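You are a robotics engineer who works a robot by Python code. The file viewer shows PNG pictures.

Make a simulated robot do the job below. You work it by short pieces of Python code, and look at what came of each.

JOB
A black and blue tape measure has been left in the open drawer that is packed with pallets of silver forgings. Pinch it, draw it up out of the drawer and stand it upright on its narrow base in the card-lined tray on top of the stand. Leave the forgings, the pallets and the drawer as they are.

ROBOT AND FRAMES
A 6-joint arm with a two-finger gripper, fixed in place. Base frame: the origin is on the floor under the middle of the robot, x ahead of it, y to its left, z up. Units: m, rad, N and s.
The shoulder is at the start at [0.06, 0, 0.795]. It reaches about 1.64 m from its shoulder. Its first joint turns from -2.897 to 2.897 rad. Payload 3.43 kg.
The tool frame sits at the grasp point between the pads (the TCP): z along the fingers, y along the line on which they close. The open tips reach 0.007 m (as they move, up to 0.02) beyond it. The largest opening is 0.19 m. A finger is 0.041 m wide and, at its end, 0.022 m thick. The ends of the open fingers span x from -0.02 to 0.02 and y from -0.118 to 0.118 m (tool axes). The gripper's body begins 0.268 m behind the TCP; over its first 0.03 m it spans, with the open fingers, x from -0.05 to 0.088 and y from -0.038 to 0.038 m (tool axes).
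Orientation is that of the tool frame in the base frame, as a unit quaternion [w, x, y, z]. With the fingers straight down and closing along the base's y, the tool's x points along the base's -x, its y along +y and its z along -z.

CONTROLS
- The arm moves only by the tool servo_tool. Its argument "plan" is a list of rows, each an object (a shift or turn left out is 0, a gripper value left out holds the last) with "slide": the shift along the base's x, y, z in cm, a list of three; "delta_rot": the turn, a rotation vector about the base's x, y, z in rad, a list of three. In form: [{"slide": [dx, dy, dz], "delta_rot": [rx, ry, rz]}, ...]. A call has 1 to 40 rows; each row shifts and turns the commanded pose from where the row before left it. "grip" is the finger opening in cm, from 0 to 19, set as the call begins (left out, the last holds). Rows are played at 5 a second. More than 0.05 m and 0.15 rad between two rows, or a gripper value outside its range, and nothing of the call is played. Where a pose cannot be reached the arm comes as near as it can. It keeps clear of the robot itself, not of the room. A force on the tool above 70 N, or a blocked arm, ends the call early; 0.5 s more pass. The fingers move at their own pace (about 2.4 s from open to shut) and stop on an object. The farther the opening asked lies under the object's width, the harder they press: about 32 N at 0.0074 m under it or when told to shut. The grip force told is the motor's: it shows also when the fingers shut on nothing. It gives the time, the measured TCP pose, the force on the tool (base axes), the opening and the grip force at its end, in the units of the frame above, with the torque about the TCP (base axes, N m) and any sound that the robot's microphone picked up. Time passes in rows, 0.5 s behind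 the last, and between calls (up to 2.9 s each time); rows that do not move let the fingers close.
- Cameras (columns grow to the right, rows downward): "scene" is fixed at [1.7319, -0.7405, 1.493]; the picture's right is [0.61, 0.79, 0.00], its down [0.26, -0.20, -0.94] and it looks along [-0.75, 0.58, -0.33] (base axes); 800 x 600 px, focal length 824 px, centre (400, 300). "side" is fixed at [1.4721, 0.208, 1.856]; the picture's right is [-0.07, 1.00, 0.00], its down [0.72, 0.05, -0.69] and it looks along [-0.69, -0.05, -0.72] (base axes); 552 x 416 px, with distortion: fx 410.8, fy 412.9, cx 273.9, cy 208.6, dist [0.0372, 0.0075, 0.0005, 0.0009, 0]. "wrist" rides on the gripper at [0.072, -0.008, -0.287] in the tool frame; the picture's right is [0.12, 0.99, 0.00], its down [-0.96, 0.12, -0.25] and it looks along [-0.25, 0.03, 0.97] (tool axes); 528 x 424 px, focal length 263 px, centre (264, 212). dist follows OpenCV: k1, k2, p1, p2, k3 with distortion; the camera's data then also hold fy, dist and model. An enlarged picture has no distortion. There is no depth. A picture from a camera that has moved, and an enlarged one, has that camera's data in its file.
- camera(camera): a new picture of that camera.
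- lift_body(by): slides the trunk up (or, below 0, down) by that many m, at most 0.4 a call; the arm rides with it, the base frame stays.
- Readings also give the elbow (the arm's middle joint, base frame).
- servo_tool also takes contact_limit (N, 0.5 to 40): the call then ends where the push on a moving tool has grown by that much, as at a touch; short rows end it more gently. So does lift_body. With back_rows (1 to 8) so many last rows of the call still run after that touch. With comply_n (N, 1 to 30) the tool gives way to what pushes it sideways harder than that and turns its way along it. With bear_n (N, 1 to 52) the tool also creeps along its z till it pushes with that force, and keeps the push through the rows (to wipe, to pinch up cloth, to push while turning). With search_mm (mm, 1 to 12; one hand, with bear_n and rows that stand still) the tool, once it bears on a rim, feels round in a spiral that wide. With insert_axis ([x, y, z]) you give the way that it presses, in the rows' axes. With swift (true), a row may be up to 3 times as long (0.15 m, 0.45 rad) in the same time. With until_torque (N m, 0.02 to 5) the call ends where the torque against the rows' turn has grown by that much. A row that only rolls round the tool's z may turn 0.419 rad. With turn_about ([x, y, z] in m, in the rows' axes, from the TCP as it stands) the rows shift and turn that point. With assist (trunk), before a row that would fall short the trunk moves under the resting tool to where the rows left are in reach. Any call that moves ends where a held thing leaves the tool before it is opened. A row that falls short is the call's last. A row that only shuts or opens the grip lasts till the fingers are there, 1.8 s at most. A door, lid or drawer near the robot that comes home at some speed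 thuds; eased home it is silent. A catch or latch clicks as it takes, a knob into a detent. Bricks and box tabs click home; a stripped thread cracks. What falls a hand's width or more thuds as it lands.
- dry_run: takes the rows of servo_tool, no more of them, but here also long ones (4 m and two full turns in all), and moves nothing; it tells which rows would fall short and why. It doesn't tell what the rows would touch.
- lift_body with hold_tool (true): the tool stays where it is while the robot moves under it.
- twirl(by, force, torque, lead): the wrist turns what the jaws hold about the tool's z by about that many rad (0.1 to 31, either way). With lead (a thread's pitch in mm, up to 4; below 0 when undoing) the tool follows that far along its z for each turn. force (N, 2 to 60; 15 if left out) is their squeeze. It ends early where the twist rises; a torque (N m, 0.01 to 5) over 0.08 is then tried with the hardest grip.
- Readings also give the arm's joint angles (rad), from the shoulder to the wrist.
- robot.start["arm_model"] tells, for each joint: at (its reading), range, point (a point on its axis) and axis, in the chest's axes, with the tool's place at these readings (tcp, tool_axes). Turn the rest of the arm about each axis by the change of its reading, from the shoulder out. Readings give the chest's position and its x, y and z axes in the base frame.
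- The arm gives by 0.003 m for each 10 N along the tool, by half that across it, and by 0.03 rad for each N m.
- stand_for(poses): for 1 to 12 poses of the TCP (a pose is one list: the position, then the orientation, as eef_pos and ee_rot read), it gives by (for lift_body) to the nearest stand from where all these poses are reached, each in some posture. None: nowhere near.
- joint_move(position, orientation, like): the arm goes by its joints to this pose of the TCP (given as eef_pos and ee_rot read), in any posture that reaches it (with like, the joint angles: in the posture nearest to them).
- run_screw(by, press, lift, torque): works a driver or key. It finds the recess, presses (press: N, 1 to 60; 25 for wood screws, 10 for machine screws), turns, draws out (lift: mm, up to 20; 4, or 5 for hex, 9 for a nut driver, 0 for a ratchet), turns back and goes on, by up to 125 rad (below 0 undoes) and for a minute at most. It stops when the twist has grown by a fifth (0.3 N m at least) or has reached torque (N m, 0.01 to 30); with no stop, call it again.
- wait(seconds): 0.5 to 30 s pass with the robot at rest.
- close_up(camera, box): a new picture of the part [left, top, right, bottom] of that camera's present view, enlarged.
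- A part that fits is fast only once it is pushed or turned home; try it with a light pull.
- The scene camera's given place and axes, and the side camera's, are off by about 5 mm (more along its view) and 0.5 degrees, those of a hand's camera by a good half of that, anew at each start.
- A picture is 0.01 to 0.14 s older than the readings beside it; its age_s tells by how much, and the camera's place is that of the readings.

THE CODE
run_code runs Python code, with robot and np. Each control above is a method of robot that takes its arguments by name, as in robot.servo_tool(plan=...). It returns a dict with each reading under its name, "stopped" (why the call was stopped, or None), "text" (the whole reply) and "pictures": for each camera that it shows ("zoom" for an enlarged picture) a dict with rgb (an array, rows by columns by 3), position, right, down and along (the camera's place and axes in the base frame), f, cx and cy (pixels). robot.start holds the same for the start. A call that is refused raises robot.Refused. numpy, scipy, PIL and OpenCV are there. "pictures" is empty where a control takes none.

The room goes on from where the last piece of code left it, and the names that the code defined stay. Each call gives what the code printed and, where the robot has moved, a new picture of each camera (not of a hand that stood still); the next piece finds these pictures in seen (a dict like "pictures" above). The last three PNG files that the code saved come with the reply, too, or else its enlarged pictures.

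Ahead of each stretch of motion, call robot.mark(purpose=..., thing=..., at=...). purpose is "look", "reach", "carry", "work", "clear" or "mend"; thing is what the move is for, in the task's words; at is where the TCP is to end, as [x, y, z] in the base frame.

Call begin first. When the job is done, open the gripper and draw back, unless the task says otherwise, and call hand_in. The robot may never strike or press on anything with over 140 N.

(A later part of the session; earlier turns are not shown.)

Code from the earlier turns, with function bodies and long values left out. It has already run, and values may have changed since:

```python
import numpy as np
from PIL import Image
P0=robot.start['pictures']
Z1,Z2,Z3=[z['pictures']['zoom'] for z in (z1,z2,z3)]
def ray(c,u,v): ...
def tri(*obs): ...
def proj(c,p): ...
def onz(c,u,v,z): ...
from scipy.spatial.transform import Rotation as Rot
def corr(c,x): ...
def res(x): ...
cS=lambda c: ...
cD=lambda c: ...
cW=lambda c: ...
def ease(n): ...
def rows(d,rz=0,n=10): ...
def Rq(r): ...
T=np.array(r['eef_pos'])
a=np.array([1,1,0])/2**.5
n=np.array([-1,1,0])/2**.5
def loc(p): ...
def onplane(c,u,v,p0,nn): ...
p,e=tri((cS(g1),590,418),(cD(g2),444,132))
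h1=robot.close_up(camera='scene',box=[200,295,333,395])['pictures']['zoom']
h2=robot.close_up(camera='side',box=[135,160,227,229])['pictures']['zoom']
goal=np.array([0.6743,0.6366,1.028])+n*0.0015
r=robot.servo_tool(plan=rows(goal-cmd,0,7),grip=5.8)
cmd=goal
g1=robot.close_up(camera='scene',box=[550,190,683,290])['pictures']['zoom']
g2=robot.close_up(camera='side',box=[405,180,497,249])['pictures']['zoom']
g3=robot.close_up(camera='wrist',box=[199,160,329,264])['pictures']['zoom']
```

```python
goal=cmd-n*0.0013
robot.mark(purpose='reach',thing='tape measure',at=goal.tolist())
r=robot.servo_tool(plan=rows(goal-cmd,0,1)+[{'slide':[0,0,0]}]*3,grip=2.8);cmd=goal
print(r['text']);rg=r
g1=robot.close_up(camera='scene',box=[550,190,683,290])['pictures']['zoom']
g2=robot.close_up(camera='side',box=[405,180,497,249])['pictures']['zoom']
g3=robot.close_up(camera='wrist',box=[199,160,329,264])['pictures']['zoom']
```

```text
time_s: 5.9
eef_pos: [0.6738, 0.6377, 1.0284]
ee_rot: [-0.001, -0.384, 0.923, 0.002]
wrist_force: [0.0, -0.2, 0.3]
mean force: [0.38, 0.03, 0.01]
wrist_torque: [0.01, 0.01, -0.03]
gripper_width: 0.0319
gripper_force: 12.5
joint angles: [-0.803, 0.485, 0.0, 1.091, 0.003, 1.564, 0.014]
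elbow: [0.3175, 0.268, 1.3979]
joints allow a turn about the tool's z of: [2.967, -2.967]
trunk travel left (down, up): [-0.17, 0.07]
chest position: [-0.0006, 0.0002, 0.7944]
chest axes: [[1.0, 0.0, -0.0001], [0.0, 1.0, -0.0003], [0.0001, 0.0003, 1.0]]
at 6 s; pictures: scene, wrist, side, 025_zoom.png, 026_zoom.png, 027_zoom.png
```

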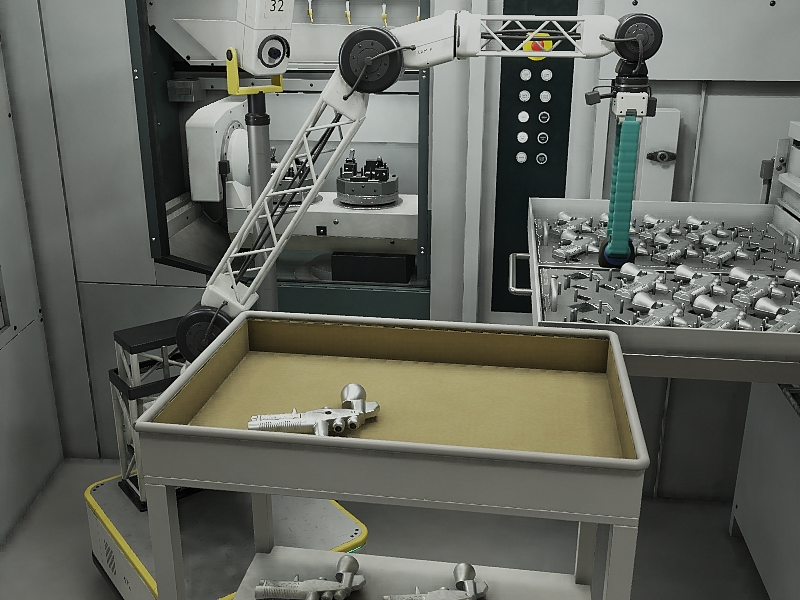

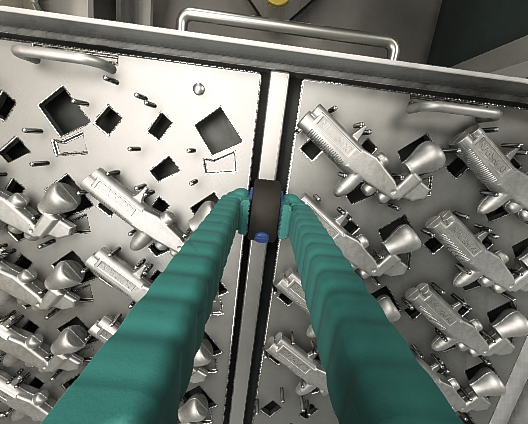

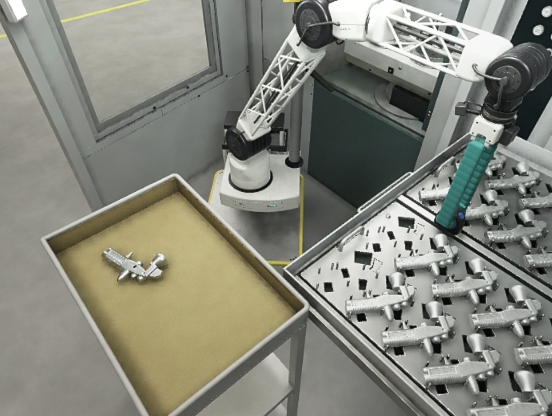

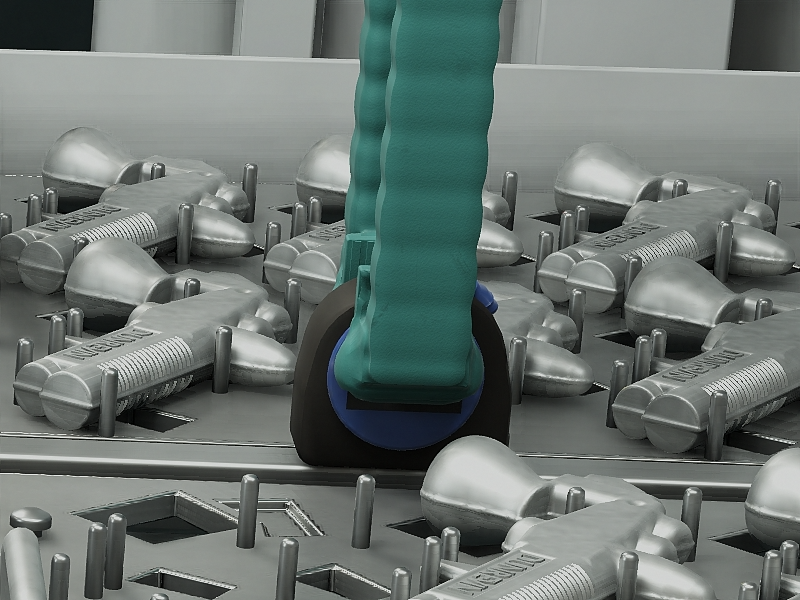

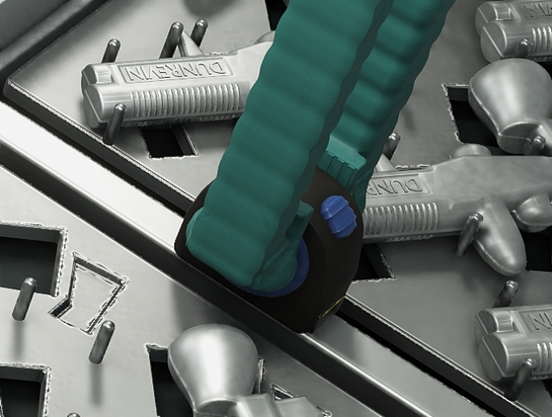

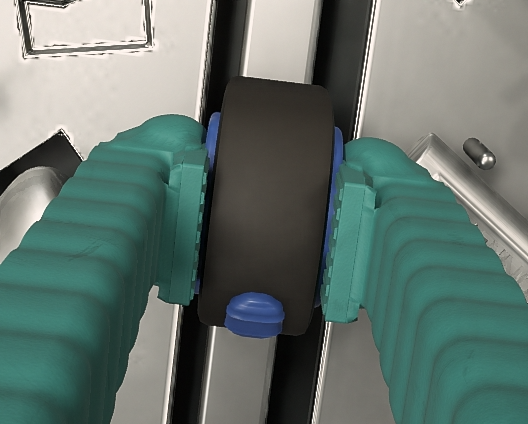

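```python
goal=cmd+[0,0,0.102]
robot.mark(purpose='carry',thing='tape measure',at=goal.tolist())
r=robot.servo_tool(plan=[{'slide':[0,0,0]}]*2+rows(goal-cmd,0,7),grip=2.3);cmd=goal
print(r['text'])
g1=robot.close_up(camera='scene',box=[540,165,700,285])['pictures']['zoom']
g2=robot.close_up(camera='side',box=[410,160,520,243])['pictures']['zoom']
g3=robot.close_up(camera='wrist',box=[199,160,329,264])['pictures']['zoom']
```

```text
time_s: 8.6
eef_pos: [0.6747, 0.6384, 1.1306]
ee_rot: [-0.001, -0.384, 0.923, 0.001]
wrist_force: [0.0, 0.9, -2.9]
wrist_torque: [0.01, -0.03, 0.02]
gripper_width: 0.0319
gripper_force: 30.6
joint angles: [-0.801, 0.527, 0.0, 0.815, 0.003, 1.799, 0.014]
elbow: [0.3364, 0.2858, 1.3844]
joints allow a turn about the tool's z of: [2.967, -2.967]
trunk travel left (down, up): [-0.17, 0.07]
chest position: [-0.0006, 0.0002, 0.7944]
chest axes: [[1.0, 0.0, -0.0001], [0.0, 1.0, -0.0004], [0.0001, 0.0004, 1.0]]
at 9 s; pictures: scene, wrist, side, 030_zoom.png, 031_zoom.png, 032_zoom.png
```

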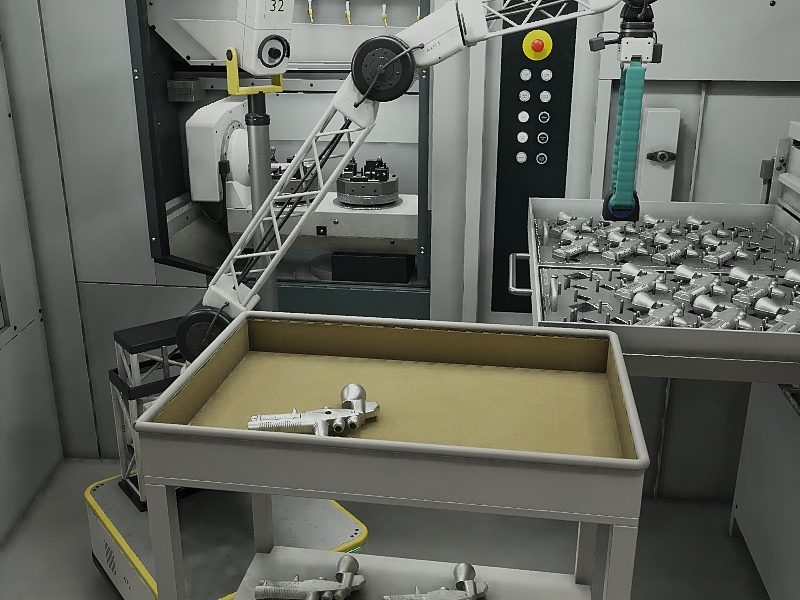

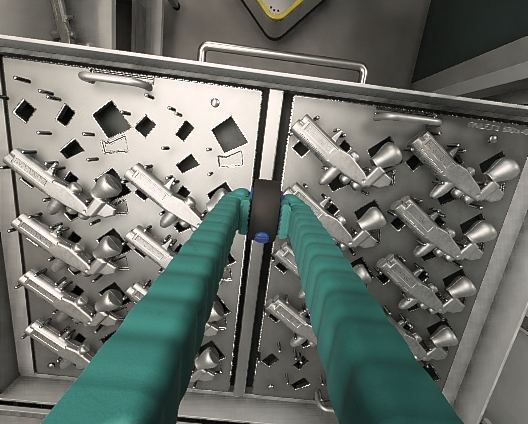

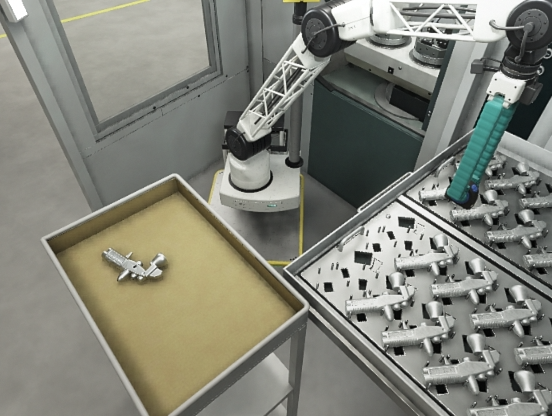

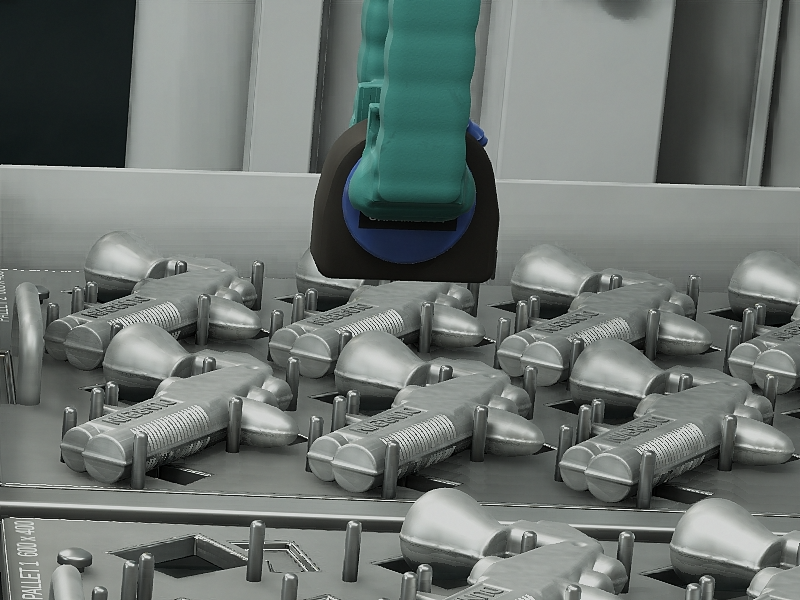

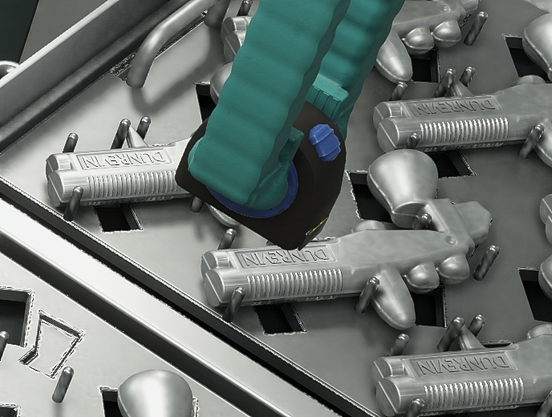

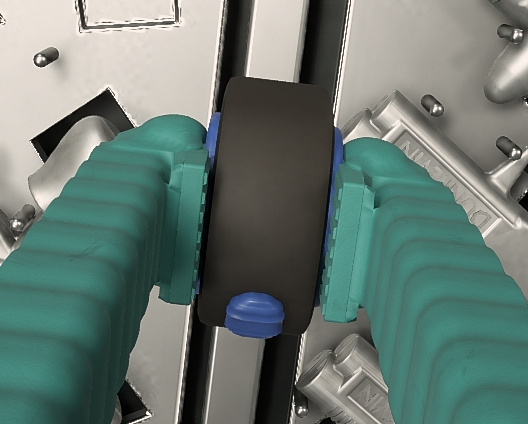

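```python
goal=np.array([0.97,0.02,1.016])
N=28;nxy=23;nz=10
dxy=np.concatenate([ease(nxy),np.zeros(N-nxy)]);dz=np.concatenate([np.zeros(N-nz),ease(nz)])
d=goal-cmd
plan=[{'slide':[float(d[0]*s*100),float(d[1]*s*100),float(d[2]*t*100)]} for s,t in zip(dxy,dz)]
path=cmd+np.cumsum([p['slide'] for p in plan],0)/100
rim=(path[:,:2]-[0.9815,0.2466])@np.array([0.695,-0.719])
assert all(path[rim<0.07,2]>1.12) and max(np.linalg.norm(p['slide']) for p in plan)<5
robot.mark(purpose='carry',thing='tape measure',at=[0.97,0.02,0.998])
r=robot.servo_tool(plan=plan);cmd=goal
print(r['text'])
def zoom_at(cam,p,w):
    c=P0[cam];u,v=proj(c,p);h=w*.75
    return robot.close_up(camera=cam,box=[int(u-w/2),int(v-h/2),int(u+w/2),int(v+h/2)])['pictures']['zoom']
g1=zoom_at('scene',[.97,.02,.99],170);g2=zoom_at('side',[.97,.02,.99],92)
g3=robot.close_up(camera='wrist',box=[199,160,329,264])['pictures']['zoom']
```

```text
time_s: 14.6
eef_pos: [0.97, 0.0201, 1.0162]
ee_rot: [0.001, -0.382, 0.924, -0.001]
wrist_force: [-0.4, -0.8, -2.2]
wrist_torque: [0.03, -0.02, 0.0]
gripper_width: 0.0319
gripper_force: 30.0
joint angles: [-0.023, 0.525, 0.0, 1.045, -0.002, 1.569, -0.759]
elbow: [0.4562, 0.0097, 1.3819]
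joints allow a turn about the tool's z of: [3.665, -2.094]
trunk travel left (down, up): [-0.17, 0.07]
chest position: [-0.0006, -0.0, 0.7944]
chest axes: [[1.0, 0.0, -0.0002], [0.0, 1.0, -0.0001], [0.0002, 0.0001, 1.0]]
at 15 s; pictures: scene, wrist, side, 035_zoom.png, 036_zoom.png, 037_zoom.png
```

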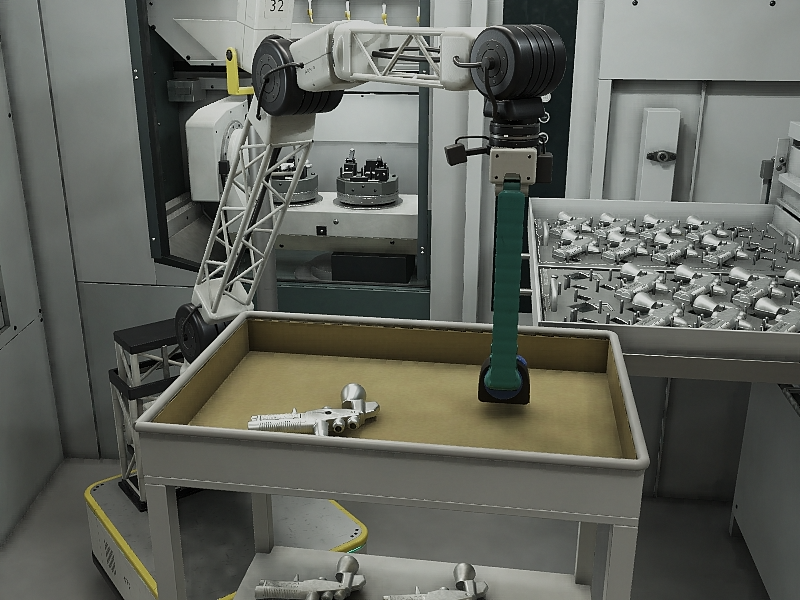

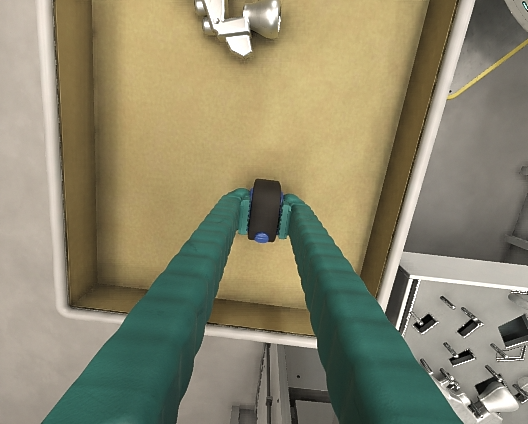

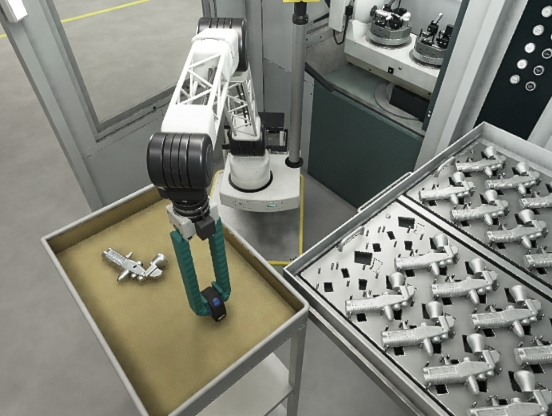

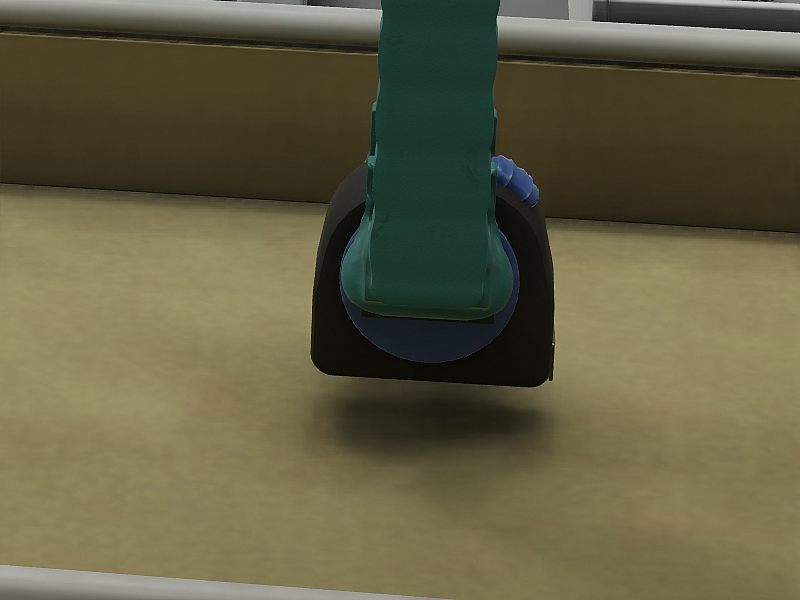

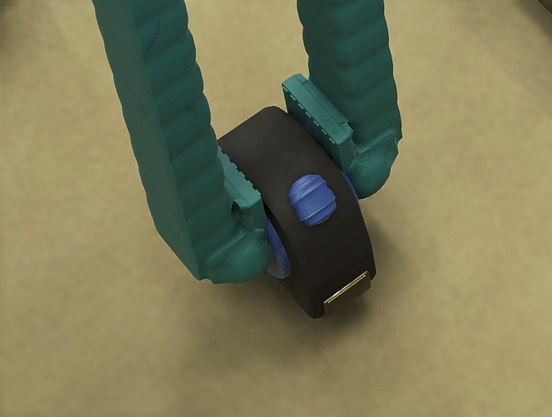

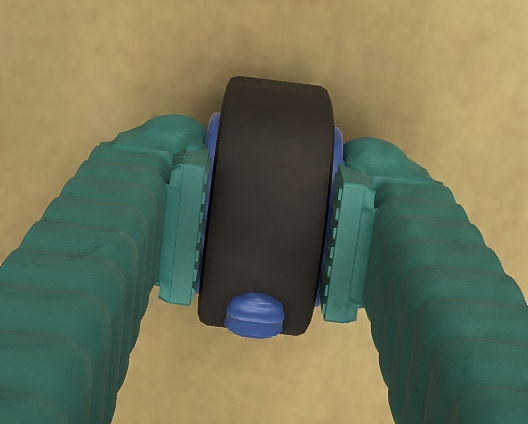

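```python
robot.mark(purpose='carry',thing='tape measure',at=[0.97,0.02,0.997])
plan=[{'slide':[0,0,-0.4]}]*3+[{'slide':[0,0,-0.15]}]*12
r=robot.servo_tool(plan=plan,contact_limit=3.0)
print(r['stopped']);print(r['text'])
g1=zoom_at('scene',[.97,.02,.99],170);g2=zoom_at('side',[.97,.02,.99],92)
```

```text
stopped in row 9: the force on the tool changed by as much as was asked; the commanded pose now lies on the row's line, as far along as the tool got
time_s: 16.9
eef_pos: [0.9702, 0.0219, 0.9979]
ee_rot: [0.001, -0.382, 0.924, -0.001]
wrist_force: [0.4, 0.4, -1.9]
wrist_torque: [0.01, 0.0, -0.03]
gripper_width: 0.0319
gripper_force: 30.5
joint angles: [-0.024, 0.525, 0.0, 1.082, -0.002, 1.532, -0.759]
elbow: [0.4582, 0.0122, 1.3807]
joints allow a turn about the tool's z of: [3.665, -2.094]
trunk travel left (down, up): [-0.17, 0.07]
chest position: [-0.0006, -0.0, 0.7944]
chest axes: [[1.0, 0.0, -0.0002], [0.0, 1.0, -0.0001], [0.0002, 0.0001, 1.0]]
stopped in row 9: the force on the tool changed by as much as was asked; the commanded pose now lies on the row's line, as far along as the tool got
at 17 s; pictures: scene, wrist, side, 040_zoom.png, 041_zoom.png
```

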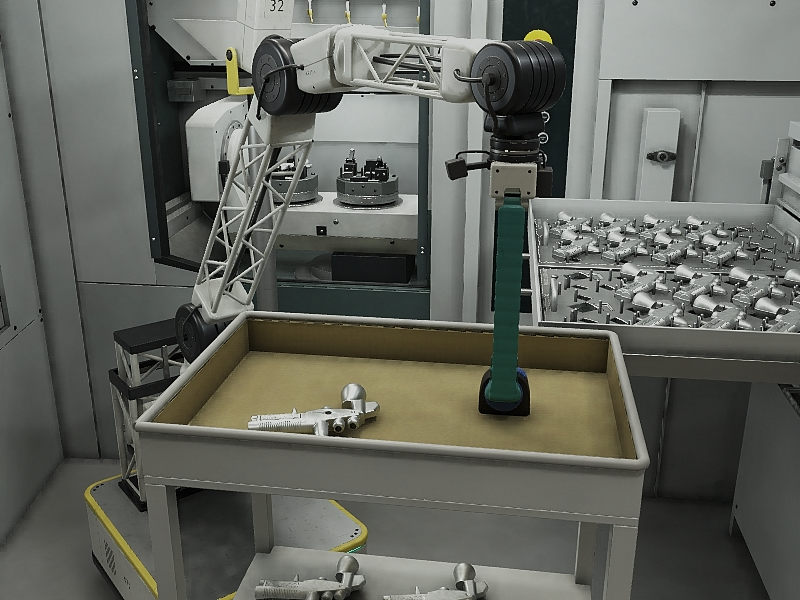

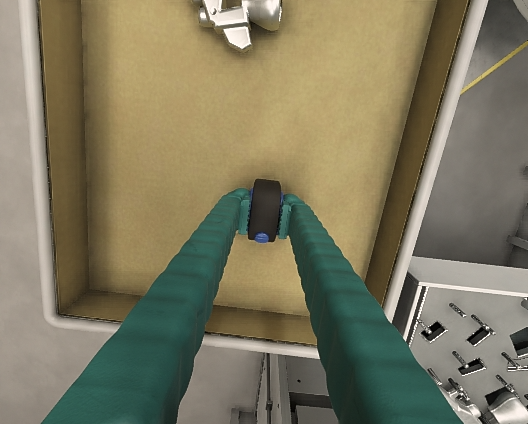

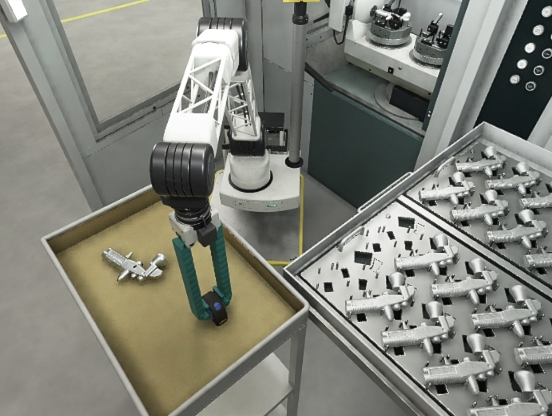

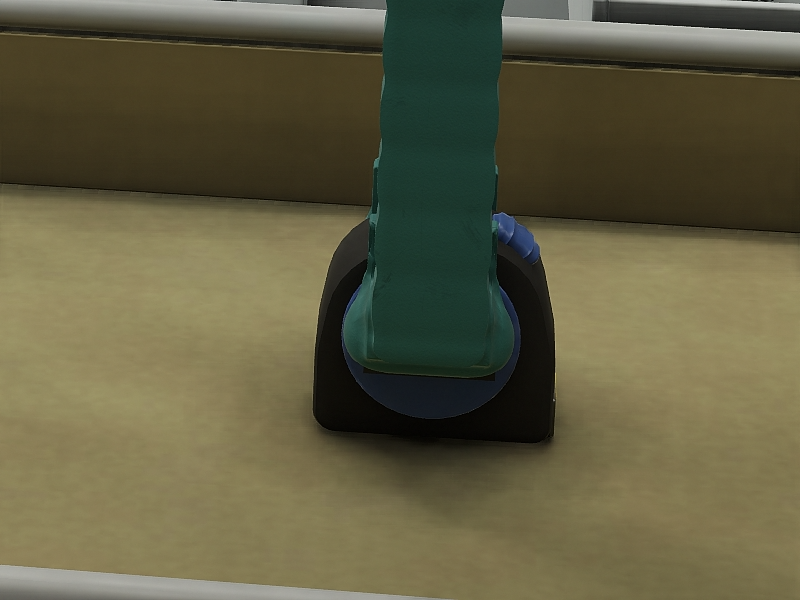

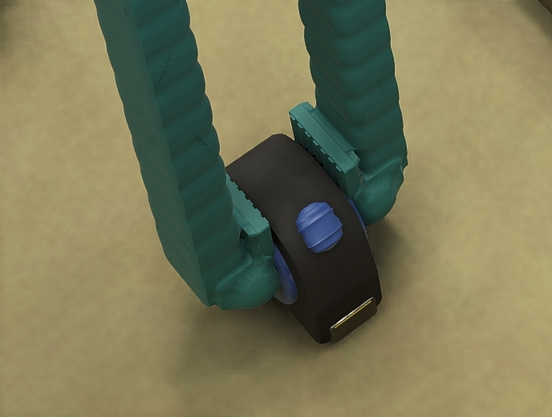

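```python
robot.mark(purpose='clear',thing='tape measure',at=[0.97,0.021,1.177])
r=robot.servo_tool(plan=[{'slide':[0,0,-0.06]}]+[{'slide':[0,0,0]}]*4+rows([0,0,0.18],0,10),grip=9.0)
print(r['stopped']);print(r['text'])
g1=zoom_at('scene',[.97,.02,.99],170);g2=zoom_at('side',[.97,.02,.99],92)
now=robot.camera(camera='side')['pictures']['side']['rgb']
Image.fromarray(np.hstack([P0['side']['rgb'][110:,270:],now[110:,270:]])).resize((1128,612),Image.LANCZOS).save('cmp.png')
Image.fromarray(g1['rgb']).save('end_scene.png');Image.fromarray(g2['rgb']).save('end_side.png')
```

```text
None
time_s: 22.2
eef_pos: [0.9714, 0.0227, 1.1776]
ee_rot: [0.001, -0.382, 0.924, -0.001]
wrist_force: [0.2, 0.4, 0.0]
wrist_torque: [-0.01, 0.02, -0.01]
gripper_width: 0.0898
gripper_force: 0.1
joint angles: [-0.024, 0.656, 0.0, 0.461, -0.002, 2.023, -0.759]
elbow: [0.5319, 0.0082, 1.3278]
joints allow a turn about the tool's z of: [3.665, -2.094]
trunk travel left (down, up): [-0.17, 0.07]
chest position: [-0.0006, -0.0, 0.7944]
chest axes: [[1.0, 0.0, -0.0002], [0.0, 1.0, -0.0001], [0.0002, 0.0001, 1.0]]
at 22 s; pictures: scene, wrist, side, cmp.png, end_scene.png, end_side.png
```

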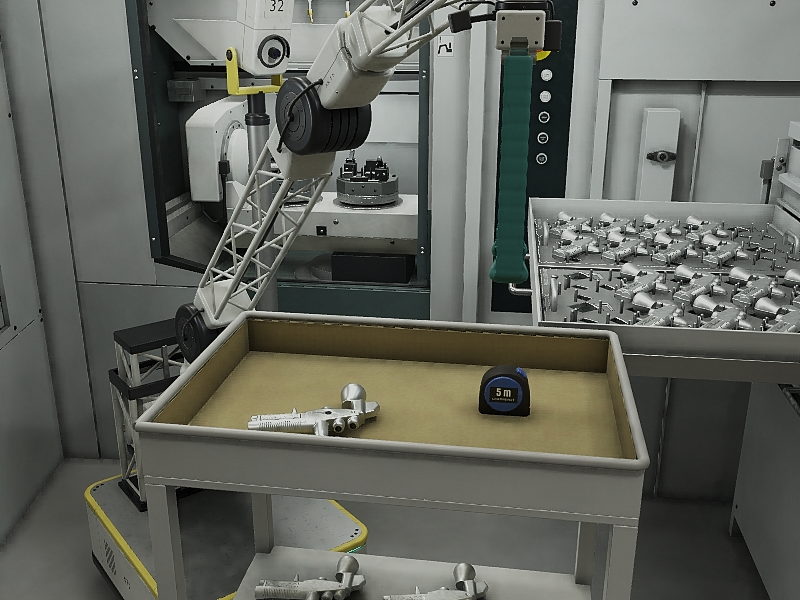

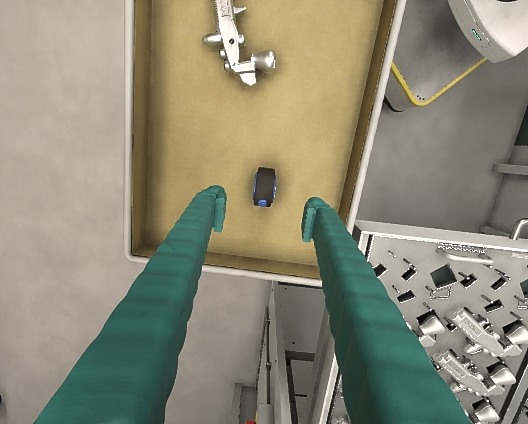

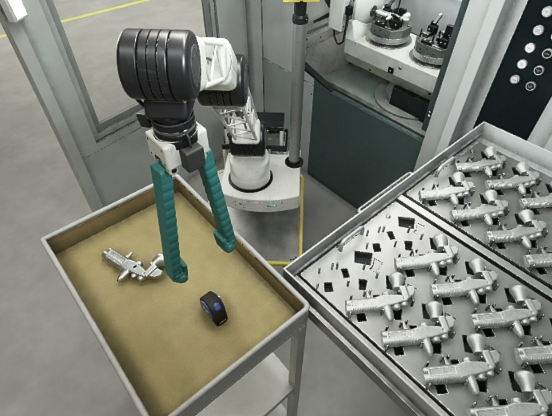

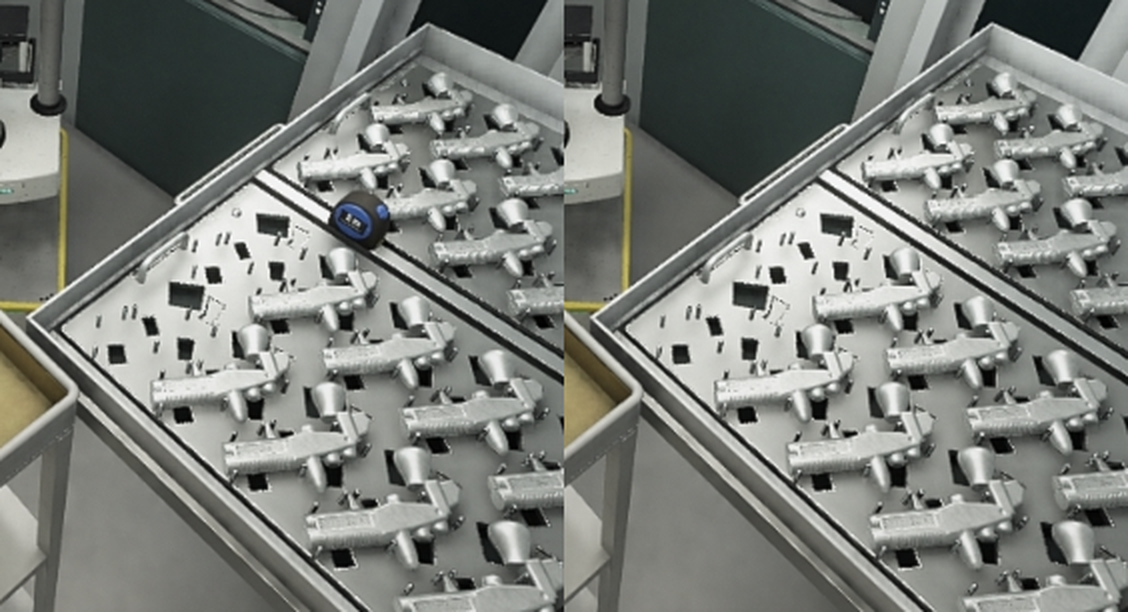

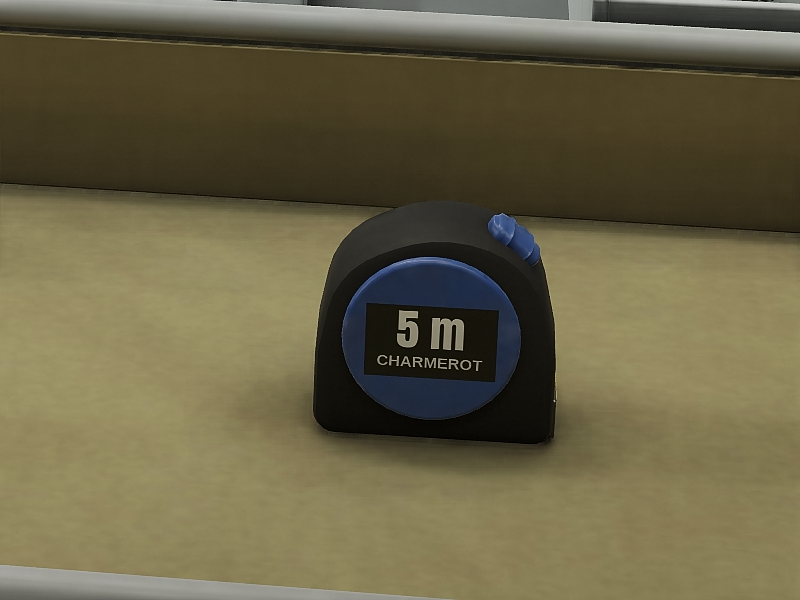

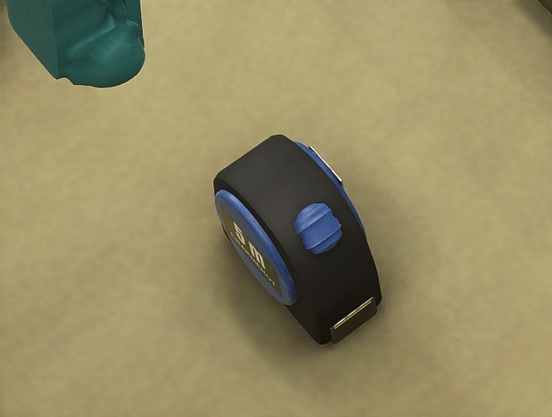

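Request:
hand_in()

```text
Handed in.
```

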